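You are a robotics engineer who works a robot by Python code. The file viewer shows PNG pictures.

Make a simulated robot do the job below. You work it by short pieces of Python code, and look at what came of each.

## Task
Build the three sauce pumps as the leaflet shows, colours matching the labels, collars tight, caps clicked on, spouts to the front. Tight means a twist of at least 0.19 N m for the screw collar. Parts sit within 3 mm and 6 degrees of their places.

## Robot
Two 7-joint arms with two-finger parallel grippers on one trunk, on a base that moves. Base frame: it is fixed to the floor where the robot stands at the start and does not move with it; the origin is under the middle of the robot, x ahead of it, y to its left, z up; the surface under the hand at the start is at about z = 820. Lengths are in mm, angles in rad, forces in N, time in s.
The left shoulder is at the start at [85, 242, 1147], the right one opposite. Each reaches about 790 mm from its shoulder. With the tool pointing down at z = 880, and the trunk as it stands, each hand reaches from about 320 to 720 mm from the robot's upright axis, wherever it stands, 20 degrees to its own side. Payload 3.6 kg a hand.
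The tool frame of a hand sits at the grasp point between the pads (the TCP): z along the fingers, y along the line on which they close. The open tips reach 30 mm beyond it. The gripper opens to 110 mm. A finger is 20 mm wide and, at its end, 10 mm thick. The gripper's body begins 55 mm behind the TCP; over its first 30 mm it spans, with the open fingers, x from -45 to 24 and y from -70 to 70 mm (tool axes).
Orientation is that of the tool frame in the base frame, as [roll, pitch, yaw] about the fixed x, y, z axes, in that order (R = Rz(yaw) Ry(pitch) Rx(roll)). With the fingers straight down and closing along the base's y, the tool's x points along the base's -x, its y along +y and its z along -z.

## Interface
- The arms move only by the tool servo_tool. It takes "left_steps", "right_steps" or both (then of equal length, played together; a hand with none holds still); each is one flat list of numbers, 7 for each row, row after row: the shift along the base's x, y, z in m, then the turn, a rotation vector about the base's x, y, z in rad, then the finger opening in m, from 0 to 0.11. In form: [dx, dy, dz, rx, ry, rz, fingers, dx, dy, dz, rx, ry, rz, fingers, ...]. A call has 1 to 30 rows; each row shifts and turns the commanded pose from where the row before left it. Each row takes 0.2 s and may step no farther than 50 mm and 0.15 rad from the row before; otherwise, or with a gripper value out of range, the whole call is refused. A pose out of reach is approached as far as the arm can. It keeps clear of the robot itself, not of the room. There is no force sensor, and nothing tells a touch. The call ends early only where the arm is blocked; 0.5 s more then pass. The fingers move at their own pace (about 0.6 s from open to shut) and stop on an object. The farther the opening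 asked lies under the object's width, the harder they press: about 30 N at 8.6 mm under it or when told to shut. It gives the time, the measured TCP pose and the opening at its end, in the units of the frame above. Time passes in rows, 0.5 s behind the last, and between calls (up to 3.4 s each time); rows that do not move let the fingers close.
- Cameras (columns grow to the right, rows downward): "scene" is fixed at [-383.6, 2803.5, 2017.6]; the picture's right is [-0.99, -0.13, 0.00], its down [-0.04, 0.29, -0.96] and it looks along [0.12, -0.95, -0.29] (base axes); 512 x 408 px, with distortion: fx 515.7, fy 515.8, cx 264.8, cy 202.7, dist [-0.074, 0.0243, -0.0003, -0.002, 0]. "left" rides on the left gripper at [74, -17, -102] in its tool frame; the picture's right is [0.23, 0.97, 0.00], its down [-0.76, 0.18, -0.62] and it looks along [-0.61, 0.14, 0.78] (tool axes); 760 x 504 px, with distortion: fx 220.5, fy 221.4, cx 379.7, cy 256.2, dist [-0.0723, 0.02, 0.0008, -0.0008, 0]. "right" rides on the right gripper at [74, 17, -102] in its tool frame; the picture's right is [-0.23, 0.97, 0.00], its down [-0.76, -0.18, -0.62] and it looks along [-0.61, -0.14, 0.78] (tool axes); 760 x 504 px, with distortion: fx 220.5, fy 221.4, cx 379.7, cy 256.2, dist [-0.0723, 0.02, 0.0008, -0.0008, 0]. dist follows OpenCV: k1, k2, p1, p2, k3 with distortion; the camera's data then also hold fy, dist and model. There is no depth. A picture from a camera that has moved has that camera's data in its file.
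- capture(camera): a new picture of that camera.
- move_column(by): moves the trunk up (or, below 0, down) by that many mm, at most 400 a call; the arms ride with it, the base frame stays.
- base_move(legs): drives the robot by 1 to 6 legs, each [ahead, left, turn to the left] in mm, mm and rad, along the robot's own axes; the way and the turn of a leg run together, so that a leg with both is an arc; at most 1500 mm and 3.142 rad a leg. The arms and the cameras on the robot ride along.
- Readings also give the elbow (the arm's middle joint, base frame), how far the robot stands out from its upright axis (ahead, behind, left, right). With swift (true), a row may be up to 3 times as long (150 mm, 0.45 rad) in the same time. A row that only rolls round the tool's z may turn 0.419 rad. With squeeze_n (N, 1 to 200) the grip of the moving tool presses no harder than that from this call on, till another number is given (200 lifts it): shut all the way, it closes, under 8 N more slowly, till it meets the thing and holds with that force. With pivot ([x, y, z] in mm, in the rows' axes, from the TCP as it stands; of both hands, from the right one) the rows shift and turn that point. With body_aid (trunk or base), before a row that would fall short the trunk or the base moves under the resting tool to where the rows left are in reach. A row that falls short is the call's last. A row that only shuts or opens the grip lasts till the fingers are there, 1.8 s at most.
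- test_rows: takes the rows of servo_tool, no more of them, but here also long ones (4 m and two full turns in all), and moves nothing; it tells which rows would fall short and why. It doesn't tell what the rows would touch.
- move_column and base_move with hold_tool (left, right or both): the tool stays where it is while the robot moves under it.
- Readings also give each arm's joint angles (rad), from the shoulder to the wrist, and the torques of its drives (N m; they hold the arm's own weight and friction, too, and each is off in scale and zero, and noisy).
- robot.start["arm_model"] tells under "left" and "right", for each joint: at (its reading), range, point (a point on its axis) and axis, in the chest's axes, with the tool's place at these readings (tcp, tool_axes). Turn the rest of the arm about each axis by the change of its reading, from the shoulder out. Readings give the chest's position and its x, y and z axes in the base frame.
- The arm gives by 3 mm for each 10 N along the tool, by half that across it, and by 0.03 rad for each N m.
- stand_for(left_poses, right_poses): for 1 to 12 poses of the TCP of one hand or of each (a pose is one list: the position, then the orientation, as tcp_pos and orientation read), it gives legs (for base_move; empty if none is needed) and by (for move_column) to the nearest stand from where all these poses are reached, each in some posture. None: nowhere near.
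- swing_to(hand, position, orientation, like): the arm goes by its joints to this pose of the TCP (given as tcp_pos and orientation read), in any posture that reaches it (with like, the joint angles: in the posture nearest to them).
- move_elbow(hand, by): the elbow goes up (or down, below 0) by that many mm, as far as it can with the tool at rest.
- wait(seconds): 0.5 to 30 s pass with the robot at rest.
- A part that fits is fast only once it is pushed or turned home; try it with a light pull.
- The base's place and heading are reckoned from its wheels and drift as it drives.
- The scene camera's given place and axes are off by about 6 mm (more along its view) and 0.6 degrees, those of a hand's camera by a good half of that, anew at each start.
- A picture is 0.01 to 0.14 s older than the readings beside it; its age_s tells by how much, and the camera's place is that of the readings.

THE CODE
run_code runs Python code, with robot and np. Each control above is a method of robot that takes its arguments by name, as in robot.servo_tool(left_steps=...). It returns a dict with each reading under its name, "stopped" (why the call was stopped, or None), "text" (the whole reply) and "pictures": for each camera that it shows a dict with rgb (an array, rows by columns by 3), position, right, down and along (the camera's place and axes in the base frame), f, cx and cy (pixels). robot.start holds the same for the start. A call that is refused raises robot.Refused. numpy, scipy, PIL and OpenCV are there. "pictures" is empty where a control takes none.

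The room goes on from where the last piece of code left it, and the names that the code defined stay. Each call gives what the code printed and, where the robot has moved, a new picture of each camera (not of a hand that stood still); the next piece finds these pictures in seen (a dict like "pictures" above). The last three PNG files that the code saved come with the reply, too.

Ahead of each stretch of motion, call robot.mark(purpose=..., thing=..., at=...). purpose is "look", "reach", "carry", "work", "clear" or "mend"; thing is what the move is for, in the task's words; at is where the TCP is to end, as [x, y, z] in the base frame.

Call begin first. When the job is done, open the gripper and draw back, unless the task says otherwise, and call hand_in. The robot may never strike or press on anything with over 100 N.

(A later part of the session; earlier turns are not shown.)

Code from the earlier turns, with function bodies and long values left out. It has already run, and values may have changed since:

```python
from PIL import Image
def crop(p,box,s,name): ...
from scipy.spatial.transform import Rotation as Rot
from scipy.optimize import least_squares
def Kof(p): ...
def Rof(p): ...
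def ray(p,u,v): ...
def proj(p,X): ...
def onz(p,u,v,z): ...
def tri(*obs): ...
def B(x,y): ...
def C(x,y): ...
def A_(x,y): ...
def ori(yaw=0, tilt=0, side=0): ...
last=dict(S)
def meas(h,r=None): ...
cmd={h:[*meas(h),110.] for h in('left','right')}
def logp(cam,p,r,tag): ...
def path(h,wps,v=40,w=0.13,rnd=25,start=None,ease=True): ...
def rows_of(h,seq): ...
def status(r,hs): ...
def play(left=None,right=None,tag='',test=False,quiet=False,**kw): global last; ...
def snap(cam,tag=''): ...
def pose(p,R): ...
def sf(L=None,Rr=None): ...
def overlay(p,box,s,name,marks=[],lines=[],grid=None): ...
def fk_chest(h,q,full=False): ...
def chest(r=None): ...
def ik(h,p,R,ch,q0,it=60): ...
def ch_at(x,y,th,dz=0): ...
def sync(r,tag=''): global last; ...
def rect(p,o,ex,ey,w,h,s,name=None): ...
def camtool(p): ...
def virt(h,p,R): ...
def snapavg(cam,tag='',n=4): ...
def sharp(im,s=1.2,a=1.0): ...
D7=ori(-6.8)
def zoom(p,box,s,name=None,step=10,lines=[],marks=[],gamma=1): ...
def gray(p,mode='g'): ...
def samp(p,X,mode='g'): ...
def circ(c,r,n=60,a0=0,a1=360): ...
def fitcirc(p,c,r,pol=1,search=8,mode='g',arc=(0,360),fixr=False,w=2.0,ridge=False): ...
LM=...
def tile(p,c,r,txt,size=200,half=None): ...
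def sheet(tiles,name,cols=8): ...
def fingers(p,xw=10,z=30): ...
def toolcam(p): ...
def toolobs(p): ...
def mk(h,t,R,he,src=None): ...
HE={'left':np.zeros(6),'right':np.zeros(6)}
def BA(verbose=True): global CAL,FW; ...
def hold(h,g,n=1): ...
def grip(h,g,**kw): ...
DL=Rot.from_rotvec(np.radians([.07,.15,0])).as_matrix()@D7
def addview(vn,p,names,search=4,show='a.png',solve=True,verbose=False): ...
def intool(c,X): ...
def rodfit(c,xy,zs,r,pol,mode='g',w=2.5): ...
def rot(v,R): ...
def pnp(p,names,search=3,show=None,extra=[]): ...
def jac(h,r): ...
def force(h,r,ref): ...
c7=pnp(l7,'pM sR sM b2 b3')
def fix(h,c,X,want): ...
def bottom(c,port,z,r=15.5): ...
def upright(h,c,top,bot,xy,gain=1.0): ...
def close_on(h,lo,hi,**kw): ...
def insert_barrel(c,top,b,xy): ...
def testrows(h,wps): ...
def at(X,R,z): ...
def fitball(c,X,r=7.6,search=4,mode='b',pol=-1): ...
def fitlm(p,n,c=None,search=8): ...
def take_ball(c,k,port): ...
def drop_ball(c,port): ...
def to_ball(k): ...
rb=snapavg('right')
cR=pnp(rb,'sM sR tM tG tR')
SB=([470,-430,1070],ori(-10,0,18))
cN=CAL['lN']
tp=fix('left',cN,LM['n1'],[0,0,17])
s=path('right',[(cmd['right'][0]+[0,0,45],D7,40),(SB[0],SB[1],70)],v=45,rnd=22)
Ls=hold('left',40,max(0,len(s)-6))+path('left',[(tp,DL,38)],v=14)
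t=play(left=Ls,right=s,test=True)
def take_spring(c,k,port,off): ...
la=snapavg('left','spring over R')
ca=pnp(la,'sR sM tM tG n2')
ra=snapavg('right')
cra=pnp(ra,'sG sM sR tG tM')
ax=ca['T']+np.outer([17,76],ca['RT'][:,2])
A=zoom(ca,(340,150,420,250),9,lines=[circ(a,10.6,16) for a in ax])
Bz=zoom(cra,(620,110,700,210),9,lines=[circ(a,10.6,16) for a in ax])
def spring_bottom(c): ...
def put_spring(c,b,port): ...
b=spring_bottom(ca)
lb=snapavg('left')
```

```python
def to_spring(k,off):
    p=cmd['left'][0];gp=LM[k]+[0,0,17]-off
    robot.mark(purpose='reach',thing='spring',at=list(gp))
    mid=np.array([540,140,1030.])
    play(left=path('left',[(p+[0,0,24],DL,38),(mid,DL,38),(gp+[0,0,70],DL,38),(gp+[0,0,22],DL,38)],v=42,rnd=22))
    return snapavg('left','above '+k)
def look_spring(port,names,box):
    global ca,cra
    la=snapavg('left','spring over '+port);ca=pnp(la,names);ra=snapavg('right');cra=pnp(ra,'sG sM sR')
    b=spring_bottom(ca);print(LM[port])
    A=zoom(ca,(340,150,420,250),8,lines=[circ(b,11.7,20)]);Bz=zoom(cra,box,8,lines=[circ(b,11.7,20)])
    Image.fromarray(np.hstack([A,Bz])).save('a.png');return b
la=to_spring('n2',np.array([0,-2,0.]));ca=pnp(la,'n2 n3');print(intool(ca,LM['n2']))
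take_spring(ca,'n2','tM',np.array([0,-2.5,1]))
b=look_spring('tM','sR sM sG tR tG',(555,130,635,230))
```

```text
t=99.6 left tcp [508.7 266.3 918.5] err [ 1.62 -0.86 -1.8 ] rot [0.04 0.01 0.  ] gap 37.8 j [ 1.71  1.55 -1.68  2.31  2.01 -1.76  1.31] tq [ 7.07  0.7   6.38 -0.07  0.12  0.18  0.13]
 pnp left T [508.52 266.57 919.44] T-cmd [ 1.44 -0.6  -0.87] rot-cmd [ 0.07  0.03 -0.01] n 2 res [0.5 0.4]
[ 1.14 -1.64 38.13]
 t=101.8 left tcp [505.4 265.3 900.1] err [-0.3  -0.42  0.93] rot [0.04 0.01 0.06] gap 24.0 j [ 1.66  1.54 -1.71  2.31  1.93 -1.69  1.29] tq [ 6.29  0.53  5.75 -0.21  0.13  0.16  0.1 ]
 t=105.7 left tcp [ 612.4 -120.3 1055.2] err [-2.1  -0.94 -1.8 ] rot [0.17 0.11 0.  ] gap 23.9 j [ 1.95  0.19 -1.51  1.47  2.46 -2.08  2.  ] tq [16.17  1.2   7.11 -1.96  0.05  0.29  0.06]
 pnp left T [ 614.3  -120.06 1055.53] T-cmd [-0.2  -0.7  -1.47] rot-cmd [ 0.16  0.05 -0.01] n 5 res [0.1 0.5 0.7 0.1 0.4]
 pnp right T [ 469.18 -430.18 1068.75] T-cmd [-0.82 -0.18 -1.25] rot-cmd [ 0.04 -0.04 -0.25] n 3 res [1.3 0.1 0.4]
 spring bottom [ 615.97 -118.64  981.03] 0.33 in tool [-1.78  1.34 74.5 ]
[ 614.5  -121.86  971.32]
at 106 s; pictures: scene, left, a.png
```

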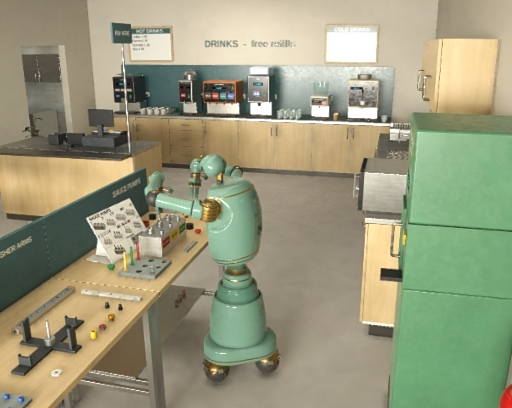

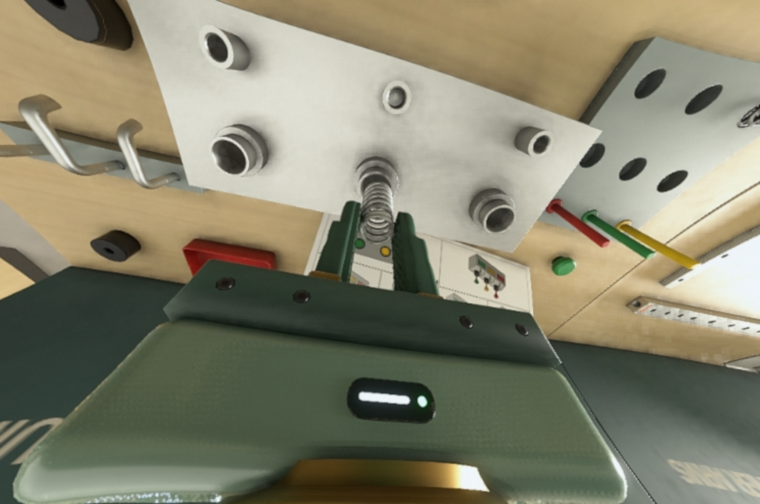

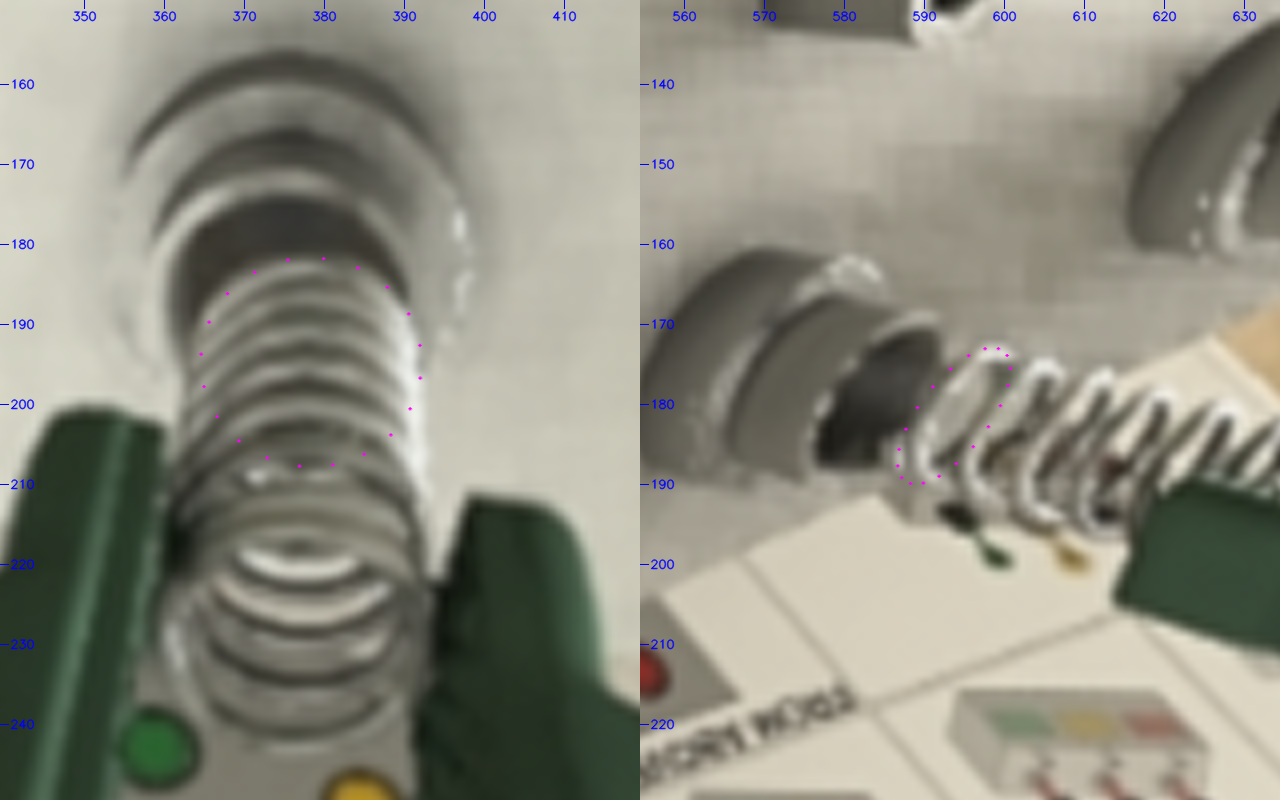

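```python
def unbias(c,b):
    t=intool(c,b);return c['T']+c['RT']@[t[0]+.2,.5,t[2]]
put_spring(ca,unbias(ca,b),'tM')
lb=snapavg('left');zoom(lb,(330,160,430,260),5,'b.png');
la=to_spring('n3',np.array([1,-1,-1.]));ca=pnp(la,'n3');print(intool(ca,LM['n3']))
take_spring(ca,'n3','tG',np.array([0,-1,0]))
b=look_spring('tG','sR sM sG tR tM',(485,165,565,265))
```

```text
t=106.7 left tcp [ 613.9 -123.3 1042.1] err [ 0.57 -1.52  0.33] rot [0.17 0.11 0.06] gap 23.9 j [ 1.92  0.18 -1.52  1.47  2.42 -2.06  2.  ] tq [16.94 -0.02  6.95 -2.35  0.06  0.19  0.1 ]
F [ 1.72 -3.86  1.3   0.91  0.34  0.04]
 t=108.6 left tcp [ 615.7 -124.2 1005.9] err [ 2.37 -2.42  0.43] rot [0.17 0.11 0.  ] gap 37.9 j [ 1.84  0.19 -1.54  1.5   2.32 -2.    1.98] tq [16.94  0.07  7.14 -1.94  0.08  0.22  0.06]
 t=112.0 left tcp [515.  340.8 920.2] err [-0.39 -0.45 -1.1 ] rot [-0.1  -0.09  0.01] gap 37.9 j [ 1.65  1.7  -1.6   2.17  2.05 -1.76  1.02] tq [ 5.84  1.59  6.56 -0.54  0.04  0.18  0.18]
 pnp left T [515.87 340.7  920.58] T-cmd [ 0.48 -0.55 -0.72] rot-cmd [-0.09 -0.08 -0.05] n 1 res [0.3]
[-0.62 -0.37 39.28]
 t=114.1 left tcp [515.8 339.  899.9] err [-0.13 -1.8   0.89] rot [-0.08  0.02  0.01] gap 24.0 j [ 1.61  1.68 -1.64  2.15  1.97 -1.67  0.99] tq [ 6.13  1.13  6.27 -0.76  0.07  0.13  0.09]
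 t=119.0 left tcp [ 600.1 -246.4 1057.6] err [ 0.39 -2.32 -0.4 ] rot [0.04 0.01 0.  ] gap 23.9 j [ 1.9  -0.26 -1.4   0.96  2.38 -2.19  2.01] tq [16.27  1.87  5.77 -0.64  0.03  0.31  0.09]
 pnp left T [ 599.53 -245.87 1056.48] T-cmd [-0.18 -1.8  -1.52] rot-cmd [ 0.01  0.05 -0.06] n 5 res [0.5 0.4 0.6 0.9 3.3]
 pnp right T [ 469.95 -430.65 1068.31] T-cmd [-0.05 -0.65 -1.69] rot-cmd [ 0.01  0.04 -0.18] n 3 res [0.9 0.3 0.4]
 spring bottom [ 599.99 -244.65  981.98] 0.18 in tool [-0.58  1.2  74.5 ]
[ 599.71 -245.08  971.32]
at 119 s; pictures: scene, left, b.png, a.png
```

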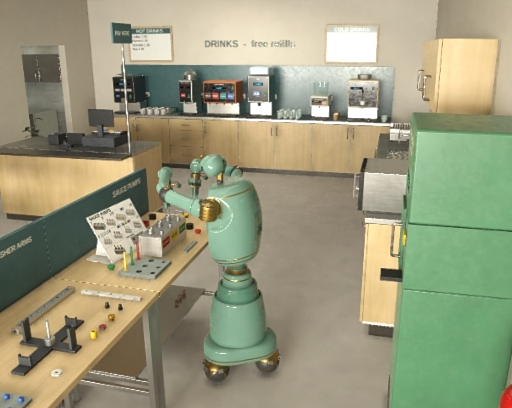

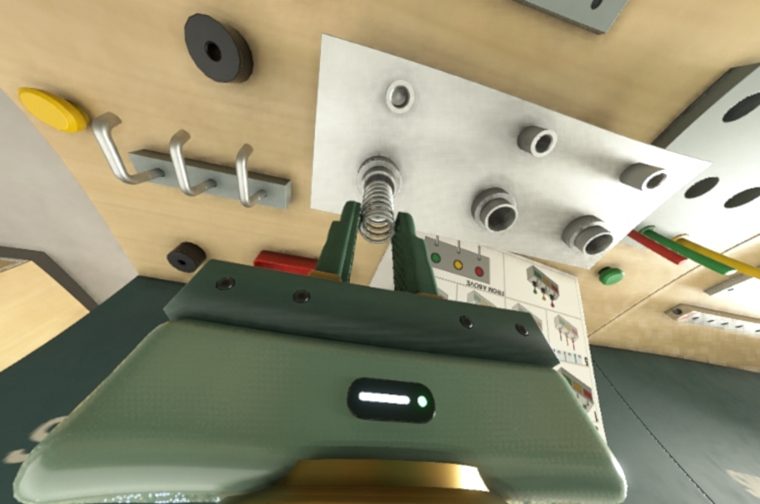

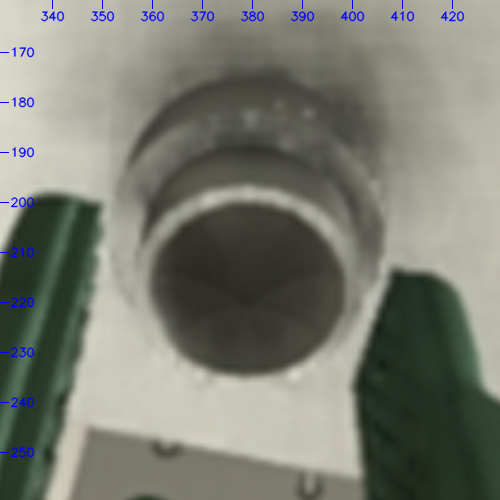

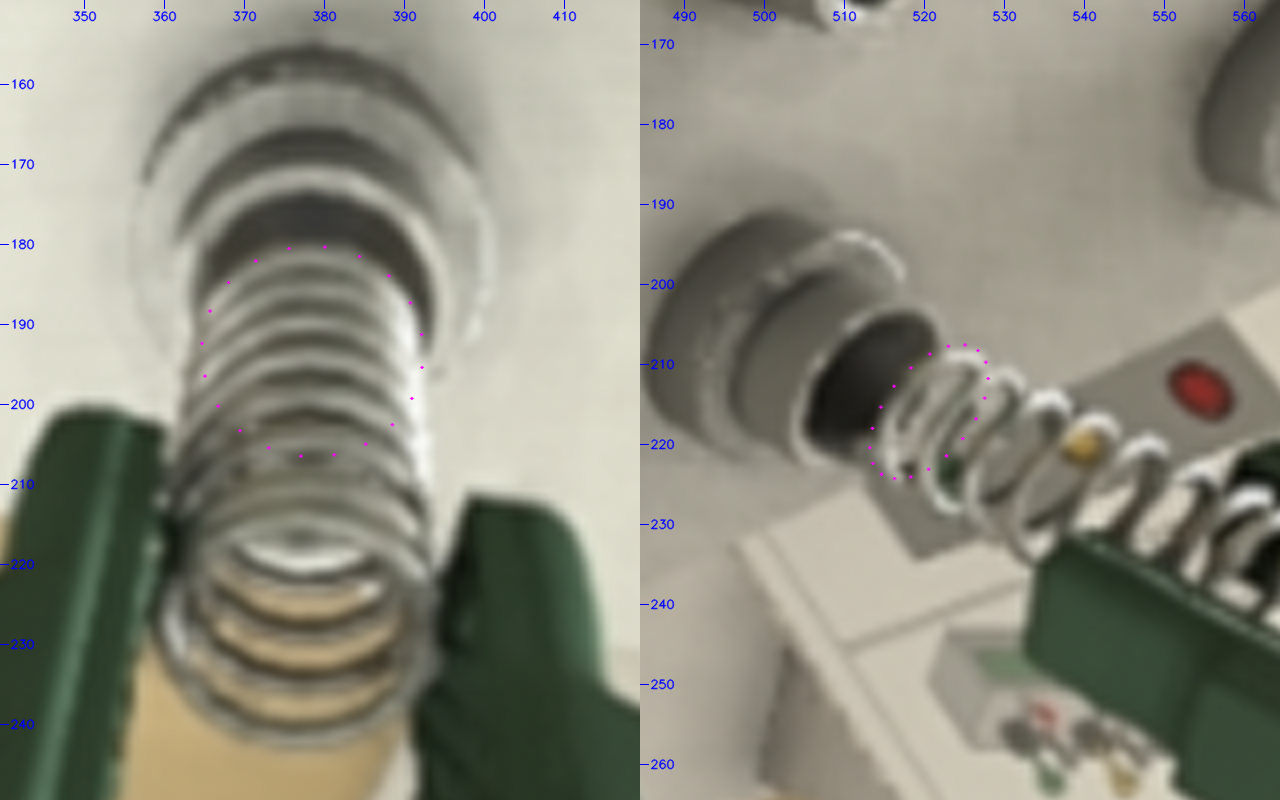

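```python
put_spring(ca,unbias(ca,b),'tG')
lb=snapavg('left');zoom(lb,(330,160,430,260),5,'b.png');
MODE={'R':'r','G':'gr','Y':'y'}
def rodpts(c,X0,X1,r,mode,n=10,w=3.0,pol=-1):
    """edge-centred points of a rod between X0 and X1; returns planes (normal, offset) through the camera"""
    out=[];a=np.array(X1,float)-X0;a/=np.linalg.norm(a)
    for s_ in np.linspace(0,1,n):
        P=np.array(X0,float)+(np.array(X1)-X0)*s_;d=P-c['position'];d-=a*(d@a);D=np.linalg.norm(d);d/=D;nn=np.cross(a,d)
        t=np.arange(-r-w-.3,r+w+.31,.1);prof=samp(c,P+nn*t[:,None],mode);g=pol*(prof[6:]-prof[:-6]);tt=t[3:-3]
        hi=tt[np.where(tt>0,g,-1e9).argmax()];lo=tt[np.where(tt<0,-g,-1e9).argmax()]
        out.append((P+nn*(hi+lo)/2,(hi-lo)/2))
    return np.array([o[0] for o in out]),np.array([o[1] for o in out])
def rod3d(cams,X0,X1,r,mode,pol=-1,verbose=True):
    X0=np.array(X0,float);X1=np.array(X1,float)
    for it in range(3):
        A=[];bb=[];rr=[]
        for c in cams:
            Pp,rad=rodpts(c,X0,X1,r,mode,w=4 if it==0 else 2,pol=pol);a=(X1-X0)/np.linalg.norm(X1-X0);rr.append(np.median(rad).round(2))
            for P,ra_ in zip(Pp,rad):
                uv=proj(c,P)[0]
                if abs(ra_-np.median(rad))>.6 or not(3<uv[0]<757 and 3<uv[1]<500): continue
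                nn=np.cross(a,P-c['position']);nn/=np.linalg.norm(nn);s_=(P[2]-X0[2])/(X1[2]-X0[2]);wt=200/np.linalg.norm(P-c['position'])
                A.append(wt*np.r_[nn[:2]*(1-s_),nn[:2]*s_]);bb.append(wt*(nn@P-nn[2]*P[2]))
        A=np.array(A);bb=np.array(bb);x0=np.r_[X0[:2],X1[:2]]
        s=least_squares(lambda x:np.r_[A@x-bb,(x-x0)*.02],x0,loss='soft_l1',f_scale=.3);X0[:2]=s.x[:2];X1[:2]=s.x[2:]
    if verbose: print(' rod',X0,X1,'r',rr,'rms',np.sqrt(np.mean(s.fun**2)).round(2),len(bb))
    return X0,X1
PL={}
for k,xy,cams in(('R',[656,171],[CAL['l3'],CAL['l1'],cR,CAL['l5'],c7]),('G',[665.4,245],[CAL['l1'],cR,CAL['l5'],c7]),('Y',[674.6,320],[CAL['l3'],CAL['l1'],cR,CAL['l5'],c7])):
    PL[k]=rod3d(cams,np.r_[xy,865],np.r_[xy,935],5,MODE[k])
L=[]
for k in PL: L+=[circ(np.r_[PL[k][1][:2],948],5,12),circ(np.r_[PL[k][0][:2],840],12,20)]
zoom(cR,(500,80,760,190),6,'a.png',lines=L);zoom(c7,(485,185,700,300),7,'c.png',lines=L);
```

```text
t=120.1 left tcp [ 599.9 -245.3 1041.8] err [ 0.19 -1.47 -0.02] rot [-0.08  0.02  0.01] gap 23.9 j [ 1.86 -0.24 -1.41  1.    2.34 -2.16  2.  ] tq [16.42  0.9   5.53 -1.08  0.03  0.26  0.01]
F [ 2.43 -4.23  0.24  0.77  0.41 -0.08]
 t=122.3 left tcp [ 598.8 -244.5 1005.5] err [-0.91 -0.67 -0.02] rot [-0.1  -0.09  0.06] gap 37.8 j [ 1.79 -0.22 -1.44  1.05  2.25 -2.09  1.99] tq [16.58  0.22  5.65 -0.93  0.16  0.12  0.07]
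 rod [656.73 170.74 865.  ] [656.27 170.64 935.  ] r [np.float64(5.87), np.float64(5.95), np.float64(5.9), np.float64(5.42), np.float64(5.55)] rms 0.11 49
 rod [666.15 245.85 865.  ] [665.68 245.27 935.  ] r [np.float64(5.8), np.float64(5.75), np.float64(5.4), np.float64(5.4)] rms 0.09 39
 rod [675.87 320.77 865.  ] [675.03 319.92 935.  ] r [np.float64(5.95), np.float64(5.5), np.float64(4.55), np.float64(4.92), np.float64(5.0)] rms 0.12 40
at 122 s; pictures: scene, left, b.png, a.png, c.png
```

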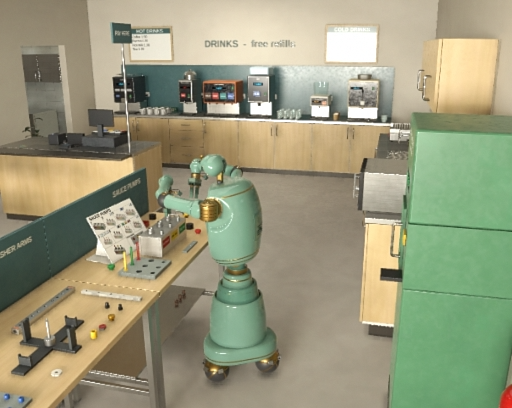

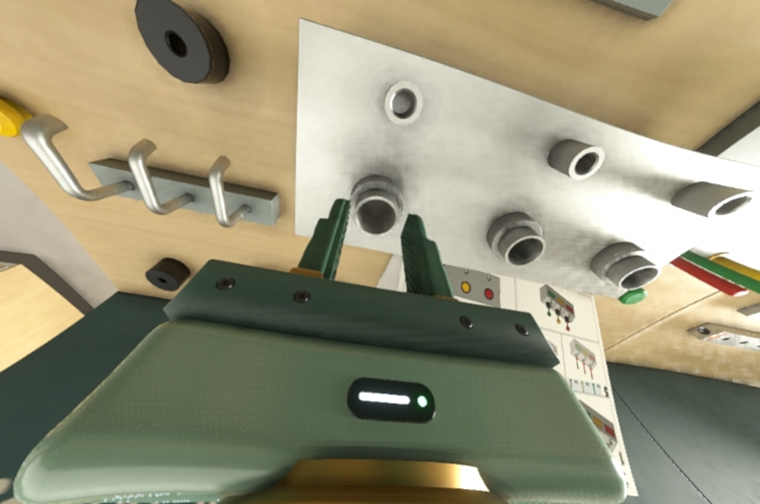

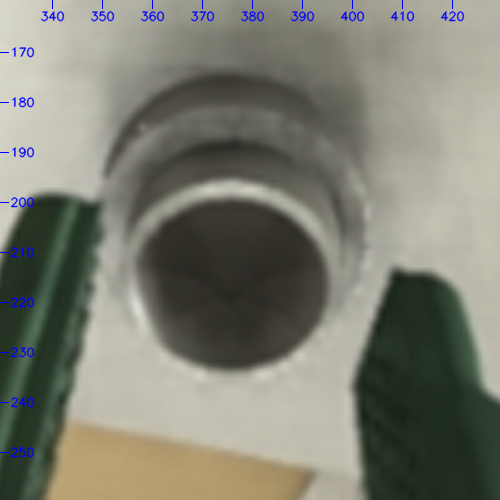

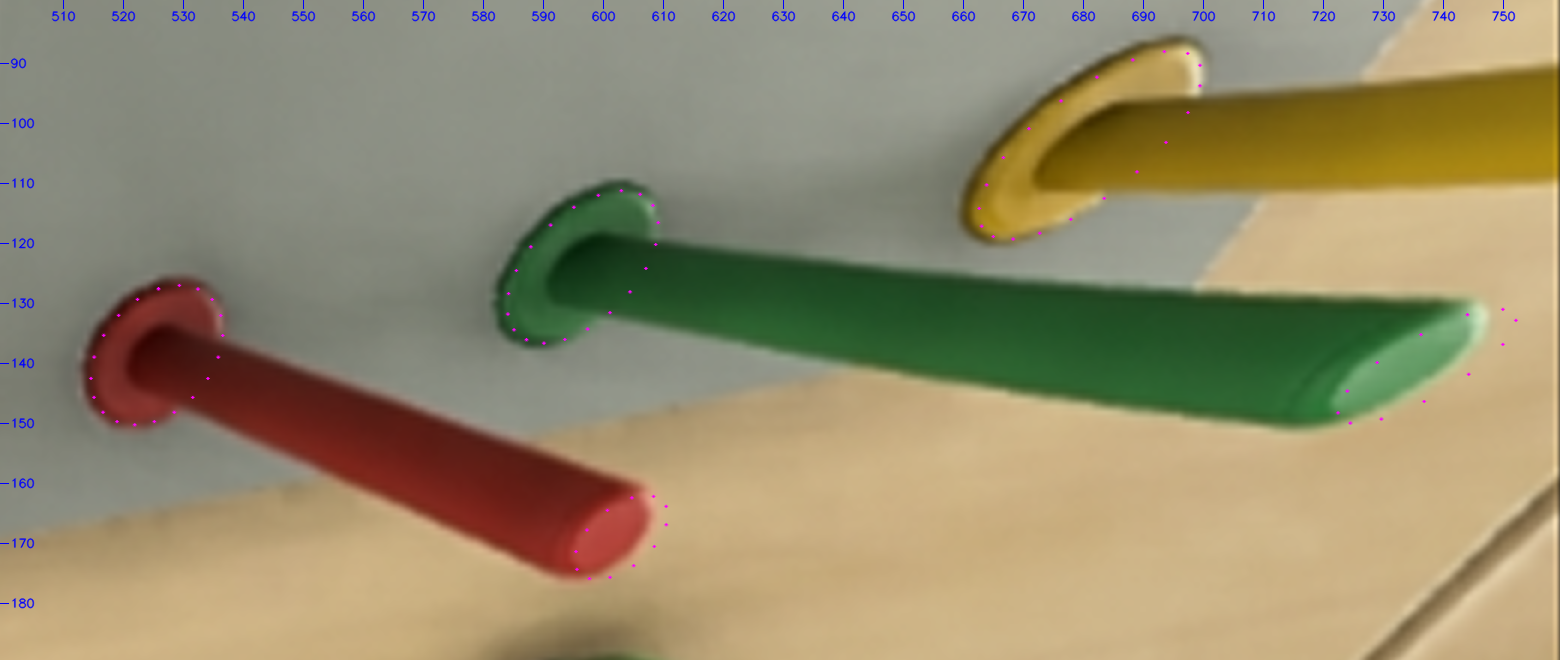

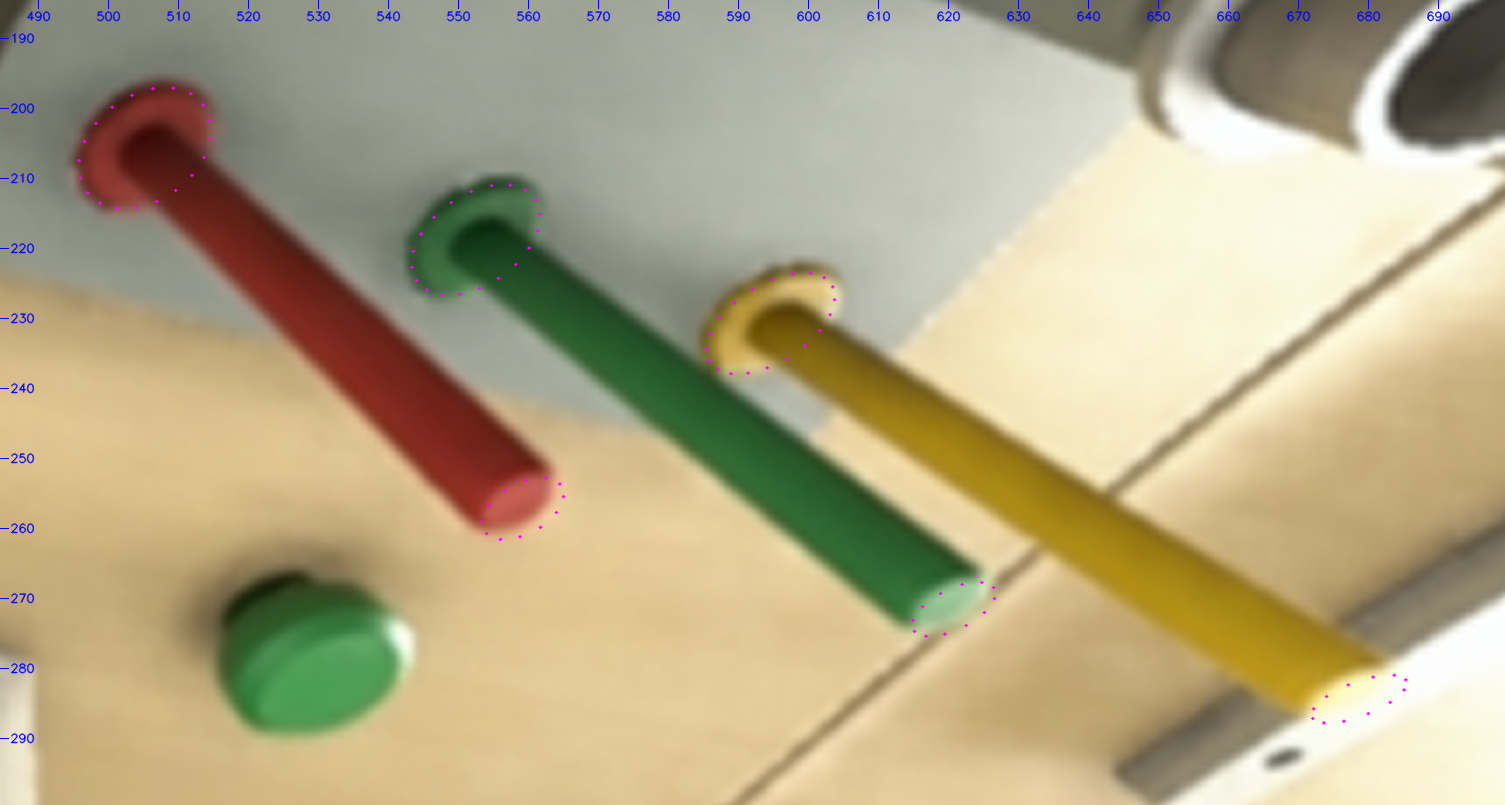

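```python
print(fitcirc(CAL['l5'],np.r_[PL['R'][0][:2],840],12.5,-1,2,'r',arc=(60,300)))
def to_plunger(k,off,rise=30):
    p=cmd['left'][0];gp=np.r_[PL[k][1][:2],937]-off
    robot.mark(purpose='reach',thing={'R':'red','G':'green','Y':'yellow'}[k]+' plunger',at=list(gp))
    zt=max(p[2]+rise,1035)
    play(left=path('left',[(np.r_[p[:2],zt],DL,34),(np.r_[gp[:2]+[0,-20],min(zt,1050)],DL,34),(gp+[0,0,60],DL,34),(gp+[0,0,12],DL,34)],v=44,rnd=22))
    return snapavg('left','at plunger '+k)
def rodreg(p,ks):
    """register a left view on the standing plungers (rod lines and pistons)"""
    h=p['cam'];t0,Ra=toolobs(p);c=mk(h,t0,Ra,HE[h],p);ob=[];cs=[]
    for k in ks:
        X0,X1=PL[k];Pp,rad=rodpts(c,X0,X0+(X1-X0)*.55,5.5,MODE[k],n=6,w=4)
        ob+=[(proj(c,P)[0],X0,X1) for P,r_ in zip(Pp,rad) if abs(r_-5.6)<.9]
        B_=X0+(X1-X0)*(840-865)/70;cc,r_,e=fitcirc(c,B_,12.8,-1,3,MODE[k],arc=(70,280));cs.append((B_,proj(c,cc)[0]));print('  piston',k,cc-B_,round(r_,2),round(e,2))
    def f(x):
        c=mk(h,t0+x[:3],Rot.from_rotvec(x[3:]).as_matrix()@Ra,HE[h],p);o=[]
        for uv,X0,X1 in ob:
            o_,d=ray(c,*uv);nn=np.cross(d,X1-X0);o.append(nn@(X0-o_)/np.linalg.norm(nn)/.3)
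        return np.r_[o,np.ravel([(proj(c,B_)[0]-uv)/.7 for B_,uv in cs]),x/[.7,.7,.7,.002,.002,.002]]
    s=least_squares(f,np.zeros(6),x_scale=[1,1,1,.003,.003,.003],loss='soft_l1',f_scale=1.5);x=s.x
    c=mk(h,t0+x[:3],Rot.from_rotvec(x[3:]).as_matrix()@Ra,HE[h],p);print(' rodreg T',c['T'],'T-cmd',c['T']-p['cmd'][0],x[:3],len(ob),np.abs(s.fun).max().round(1));return c
la=to_plunger('G',np.array([0,-.5,-.5]));ca=rodreg(la,'RGY');print(intool(ca,PL['G'][1]))
```

```text
(array([657.21, 171.11, 840.  ]), np.float64(12.750491842436642), 0.38224194982307097)
 t=125.7 left tcp [664.5 246.  947.7] err [-1.18  0.23 -1.8 ] rot [-0.08  0.02  0.01] gap 34.5 j [ 1.45  1.1  -1.19  1.72  2.17 -2.1   1.3 ] tq [13.32  3.28  7.01 -0.26  0.05  0.22  0.13]
  piston R [-1.03  0.34  0.  ] 12.47 0.2
  piston G [-1.26 -1.01  0.  ] 12.31 0.2
  piston Y [-1.56 -1.79  0.  ] 12.6 0.25
 rodreg T [663.97 246.09 949.45] T-cmd [-1.71  0.32 -0.05] [0.52 0.34 0.99] 18 1.4
[-1.84 -0.63 14.45]
at 126 s; pictures: scene, left
```

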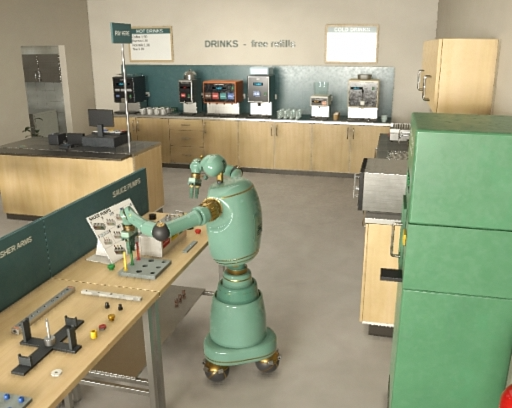

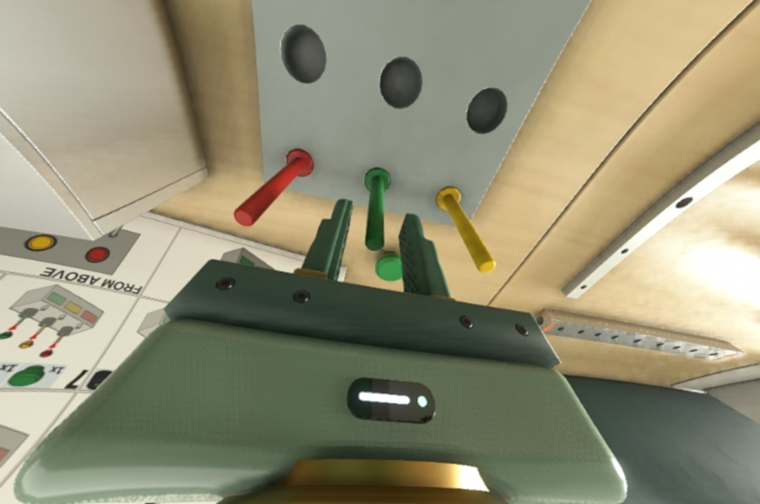

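```python
NAME={'R':'red','G':'green','Y':'yellow'}
def take_plunger(c,k,port,off):
    tp=fix('left',c,PL[k][1],[0,0,2])
    play(left=path('left',[(tp,None,24)],v=8),quiet=True);close_on('left',8,12.5,squeeze_n=20)
    p=cmd['left'][0];tp=np.r_[LM[port][:2],1096]-off
    robot.mark(purpose='carry',thing=NAME[k]+' plunger',at=list(tp))
    s=path('left',[(p+[0,0,24],None,0)],v=12,ease=False)
    s+=path('left',[(p+[0,0,185],None,0),(tp+[0,0,24],None,0),(tp,None,0)],v=44,rnd=24,start=s[-1])
    play(left=s)
def look_plunger(k,port,names):
    global ca,cra
    la=snapavg('left','plunger over '+port);ca=pnp(la,names);ra=snapavg('right');cra=pnp(ra,'sG sM sR')
    T,Rt=ca['T'],ca['RT']
    X0,X1=rod3d([ca,cra],T+Rt@[0,0,92],T+Rt@[0,0,45],5.5,MODE[k])
    ax=lambda z:X0+(X1-X0)*(z-X0[2])/(X1[2]-X0[2])
    pt=fitcirc(ca,ax(T[2]-97),12.5,-1,2,MODE[k],arc=(100,250),fixr=True);print(' piston top by left',pt,'by rod',ax(T[2]-97),'port',LM[port])
    L=[circ(ax(T[2]-97),12.5,20),circ(ax(T[2]-115),12.5,20)];u,v=proj(cra,ax(T[2]-97))[0]
    A=zoom(ca,(340,140,420,240),8,lines=L);Bz=zoom(cra,(int(u)-40,int(v)-50,int(u)+40,int(v)+50),8,lines=L)
    Image.fromarray(np.hstack([A,Bz])).save('a.png');return ax
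take_plunger(ca,'G','tG',np.array([-.5,-1,0]))
ax=look_plunger('G','tG','sG sM sR tM tR')
```

```text
t=127.7 left tcp [667.1 244.3 936.6] err [-0.29 -0.64 -0.45] rot [-0.09 -0.03  0.01] gap 11.2 j [ 1.42  1.09 -1.18  1.7   2.13 -2.07  1.28] tq [13.35  3.13  7.42 -0.21  0.15  0.18  0.09]
 t=132.2 left tcp [ 600.5 -244.7 1096. ] err [ 0.29 -0.62  0.  ] rot [-0.09 -0.03  0.01] gap 11.1 j [ 2.07 -0.27 -1.57  0.9   2.58 -2.1   1.9 ] tq [15.46  2.88  5.38 -2.72  0.13  0.16  0.07]
 pnp left T [ 599.27 -245.74 1095.45] T-cmd [-0.94 -1.66 -0.55] rot-cmd [-0.06 -0.06 -0.04] n 5 res [1.3 0.7 0.1 1.8 0.9]
 pnp right T [ 469.55 -430.33 1068.72] T-cmd [-0.45 -0.33 -1.28] rot-cmd [ 0.02  0.01 -0.25] n 3 res [0.  0.4 0.3]
 rod [ 597.97 -245.16 1003.45] [ 597.91 -245.01 1050.45] r [np.float64(5.7), np.float64(5.75)] rms 0.09 14
 piston top by left (array([ 597.91, -244.97,  998.45]), 12.5, 0.5714572709744772) by rod [ 597.98 -245.18  998.45] port [ 599.71 -245.08  971.32]
at 132 s; pictures: scene, left, a.png
```

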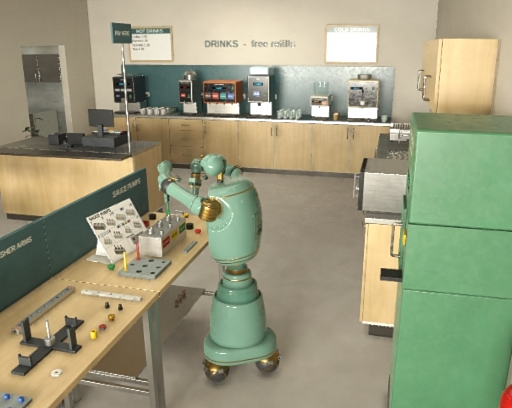

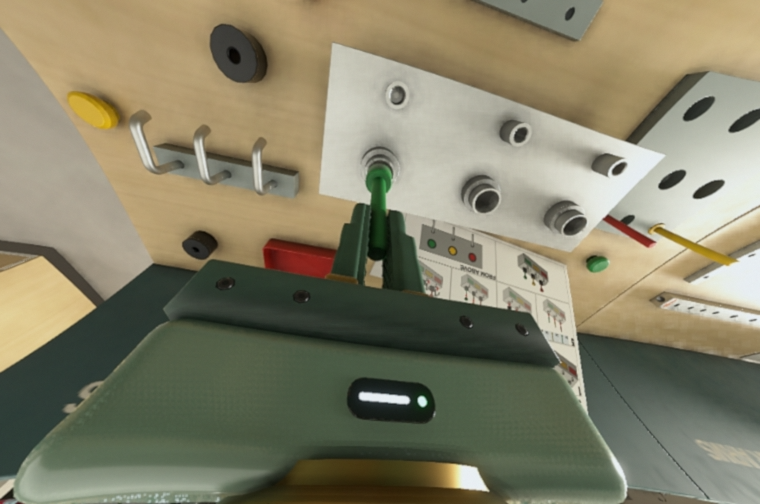

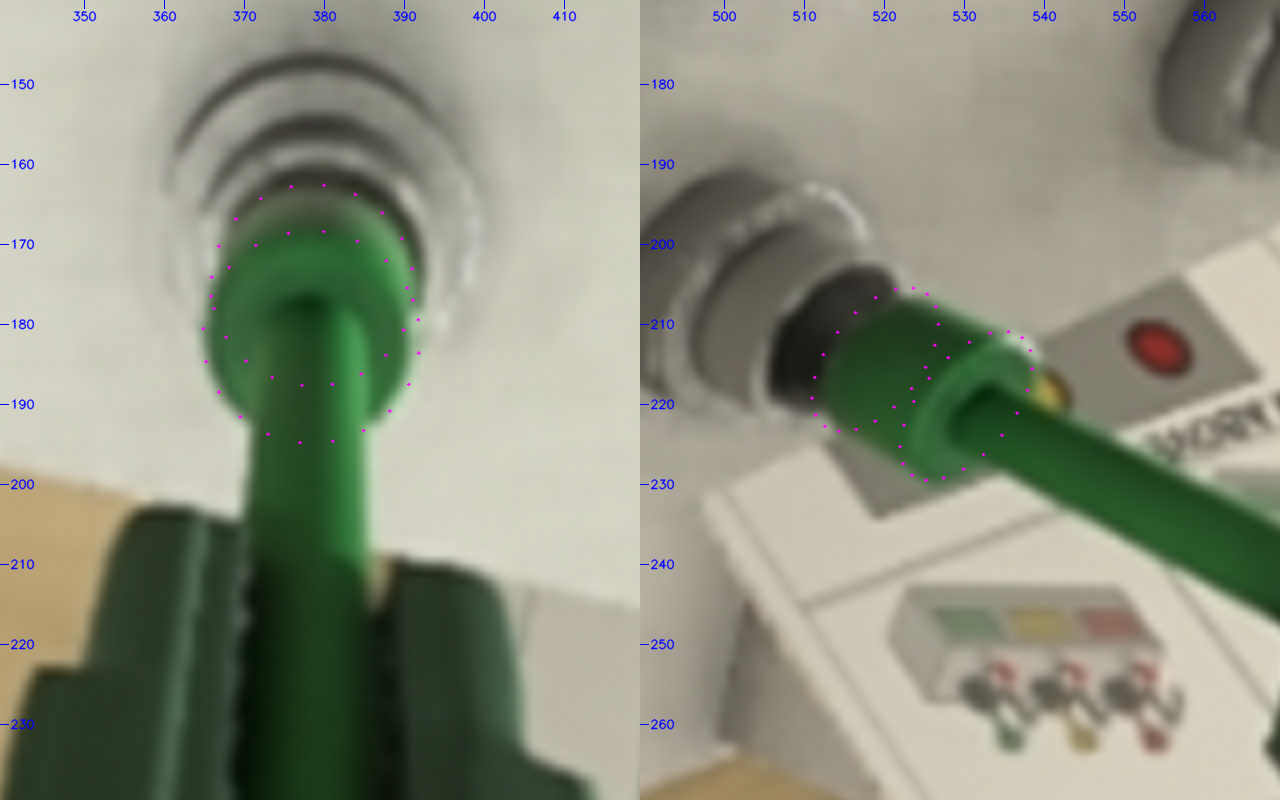

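```python
def put_plunger(k,ax,port,zend=1040):
    c=ca;ref=last;T=c['T'];oz=T[2]-cmd['left'][0][2]
    arc=fitcirc(c,LM[port]-[0,0,15.3],16,1,0,arc=(110,235),fixr=True,w=1.5);print(' neck foot',arc,LM[port])
    b=ax(T[2]-114);p2,R2=upright('left',c,ax(T[2]-40),b,LM[port],gain=.7);dz=b[2]-971.3
    r=play(left=[(p2-[0,0,z],R2,0) for z in(1.5,dz-4,dz-1,dz+2,dz+7)]);F=force('left',r,ref);print('F',F)
    assert r['left_tcp_pos'][2]-cmd['left'][0][2]-oz<3.5 and F[2]>-6
    r=play(left=path('left',[(np.r_[p2[:2],zend-oz],R2,0)],v=14));print('F',force('left',r,ref))
    robot.mark(purpose='clear',thing=NAME[k]+' plunger',at=list(np.r_[p2[:2],1095]))
    play(left=hold('left',34));assert last['left_finger_gap']>28
def look_rod(k,port,names,z0=980,z1=1005):
    global ca,cra
    la=snapavg('left');ca=pnp(la,names);ra=snapavg('right');cra=pnp(ra,'sG sM sR')
    u,v=proj(cra,LM[port]+[0,0,40])[0];L=[circ(LM[port]+[0,0,z],5.5,12) for z in(0,60,70,80)]
    A=zoom(ca,(330,160,430,280),7,lines=L);Bz=zoom(cra,(int(u)-60,int(v)-60,int(u)+60,int(v)+60),7,lines=L)
    Image.fromarray(np.hstack([A,Bz])).save('a.png')
put_plunger('G',ax,'tG');look_rod('G','tG','sG sM tM tR')
```

```text
neck foot (array([ 599.22, -244.4 ,  956.02]), 16, 0.19475644453657287) [ 599.71 -245.08  971.32]
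 upright: turn [ 0.13  0.05 -0.  ] shift [ 1.81 -0.1   0.  ]
 t=133.6 left tcp [ 602.6 -245.6 1077.1] err [ 0.58 -1.42 -1.75] rot [-0.18  0.14  0.01] gap 11.1 j [ 2.04 -0.26 -1.58  0.92  2.54 -2.06  1.89] tq [16.05  3.82  5.6  -3.04 -0.08 -0.04  0.06]
F [ 0.57  1.45  1.56 -0.11 -0.06 -0.01]
 t=134.8 left tcp [ 602.5 -245.4 1040.4] err [ 0.48 -1.22 -0.15] rot [-0.09 -0.04  0.06] gap 11.1 j [ 1.96 -0.24 -1.58  0.99  2.44 -2.    1.9 ] tq [16.58  1.64  5.71 -2.28  0.19  0.04  0.04]
F [-1.52 -1.5   2.09  0.47 -0.2  -0.03]
 t=135.3 left tcp [ 603.  -245.8 1039.9] err [ 0.98 -1.62 -0.65] rot [-0.09 -0.04  0.06] gap 33.8 j [ 1.96 -0.24 -1.58  0.99  2.44 -2.    1.89] tq [15.86  1.64  5.64 -2.12  0.09  0.2   0.1 ]
 pnp left T [ 601.95 -245.27 1040.16] T-cmd [-0.07 -1.09 -0.39] rot-cmd [-0.12 -0.08  0.  ] n 4 res [0.7 0.6 4.2 0.6]
 pnp right T [ 469.56 -430.31 1068.72] T-cmd [-0.44 -0.31 -1.28] rot-cmd [ 0.01  0.01 -0.25] n 3 res [0.1 0.3 0.3]
at 135 s; pictures: scene, left, a.png
```

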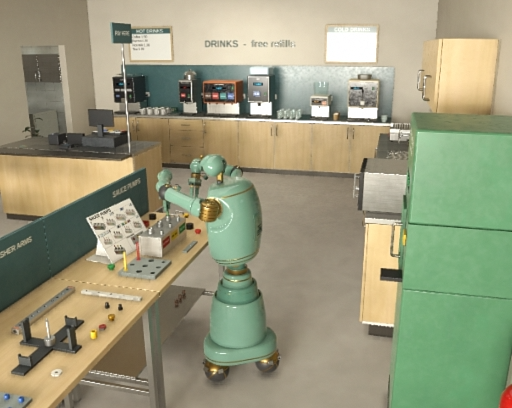

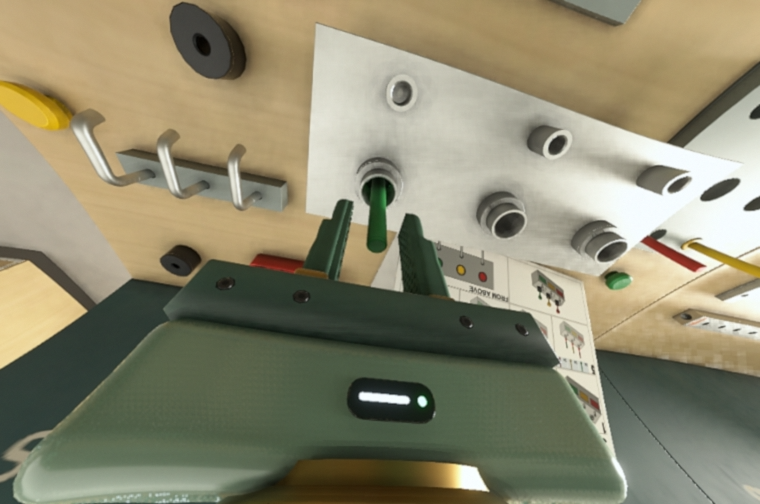

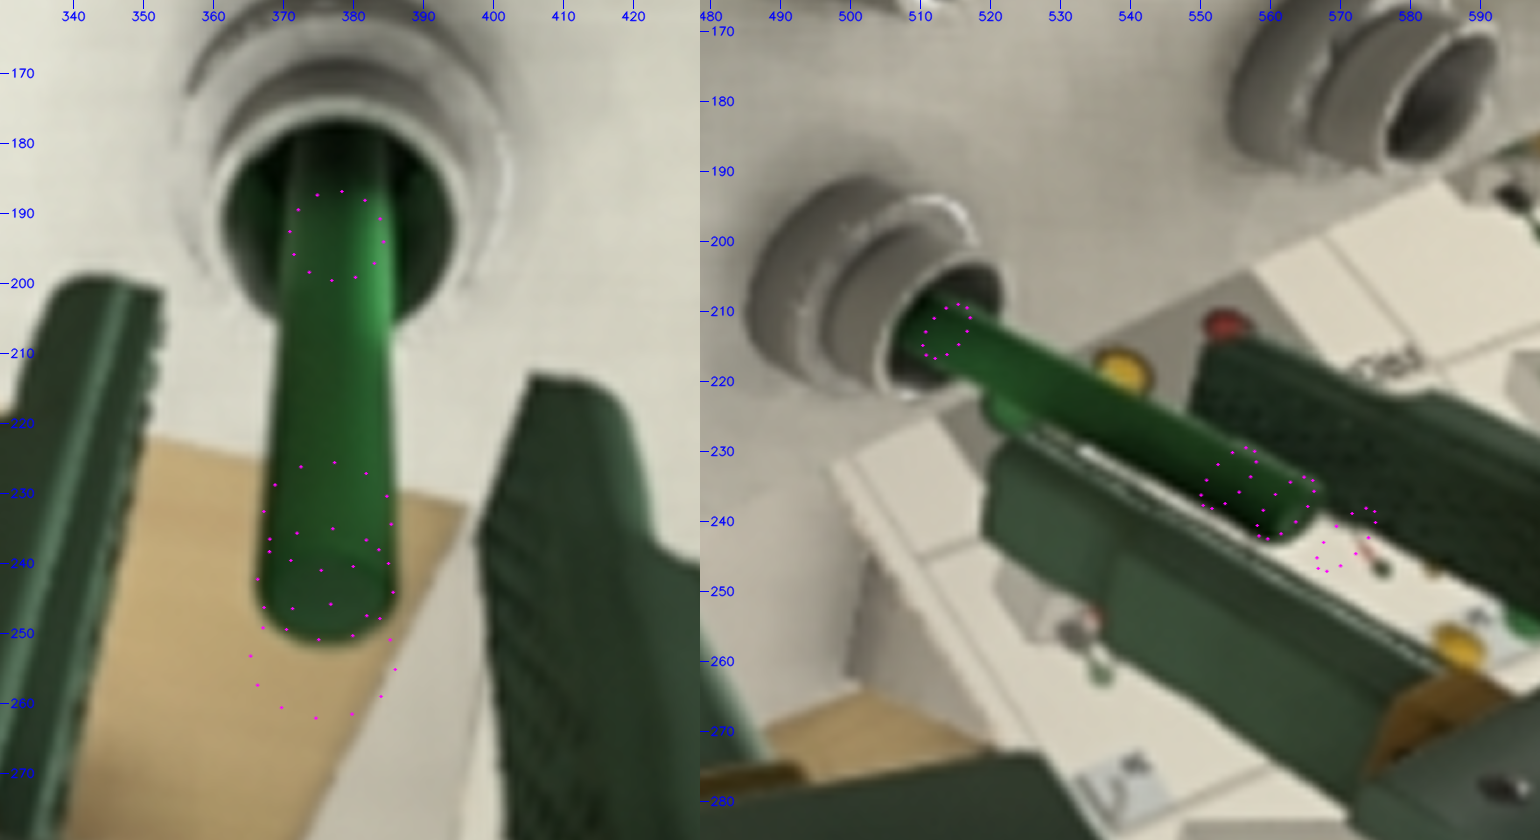

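```python
def to_plunger(k,off):
    p=cmd['left'][0];gp=np.r_[PL[k][1][:2],937]-off
    robot.mark(purpose='reach',thing=NAME[k]+' plunger',at=list(gp))
    play(left=path('left',[(np.r_[p[:2],1108],DL,34),(np.r_[gp[:2]+[0,-20],1045],DL,34),(gp+[0,0,60],DL,34),(gp+[0,0,12],DL,34)],v=42,rnd=20))
    return snapavg('left','at plunger '+k)
la=to_plunger('Y',np.array([-1,0,0.]));ca=rodreg(la,'RY');print(intool(ca,PL['Y'][1]))
assert np.linalg.norm(intool(ca,PL['Y'][1])[:2])<5
take_plunger(ca,'Y','tM',np.array([-1,-1.5,0]))
ax=look_plunger('Y','tM','sG sM sR tR')
```

```text
t=139.6 left tcp [678.1 319.6 946.4] err [ 2.07 -0.32 -2.6 ] rot [0.05 0.07 0.  ] gap 33.8 j [ 1.61  1.19 -1.41  1.55  2.15 -1.95  0.99] tq [12.47  1.88  7.16 -0.66 -0.03  0.28  0.12]
  piston R [-0.71  0.52  0.  ] 12.61 0.37
  piston Y [-1.78 -2.5   0.  ] 12.29 0.15
 rodreg T [678.07 320.61 947.8 ] T-cmd [ 2.04  0.69 -1.2 ] [0.07 1.73 1.63] 11 2.5
[ 2.89 -1.06 12.81]
 t=142.0 left tcp [672.5 317.9 937.4] err [-0.5  -1.32 -0.8 ] rot [ 0.18 -0.29  0.12] gap 11.0 j [ 1.58  1.2  -1.41  1.58  2.12 -1.91  0.99] tq [12.27  1.61  6.59 -0.71  0.14  0.19  0.1 ]
 t=146.1 left tcp [ 617.1 -120.6 1094. ] err [ 1.6  -0.24 -2.  ] rot [ 0.08 -0.11 -0.05] gap 11.0 j [ 2.09  0.17 -1.59  1.41  2.58 -2.05  1.94] tq [16.55  1.86  6.59 -2.56  0.04  0.23  0.1 ]
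 pnp left T [ 616.28 -120.51 1093.61] T-cmd [ 0.78 -0.14 -2.39] rot-cmd [ 0.04 -0.07 -0.03] n 4 res [0.3 0.5 0.6 0.4]
 pnp right T [ 469.6  -429.89 1069.1 ] T-cmd [-0.4   0.11 -0.9 ] rot-cmd [-0.07  0.   -0.25] n 3 res [0.2 0.2 0.2]
 rod [ 617.09 -121.12 1001.61] [ 617.93 -119.5  1048.61] r [np.float64(5.7), np.float64(5.5)] rms 0.11 15
 piston top by left (array([ 617.44, -120.27,  996.61]), 12.5, 0.478724379979008) by rod [ 617.   -121.29  996.61] port [ 614.5  -121.86  971.32]
at 146 s; pictures: scene, left, a.png
```

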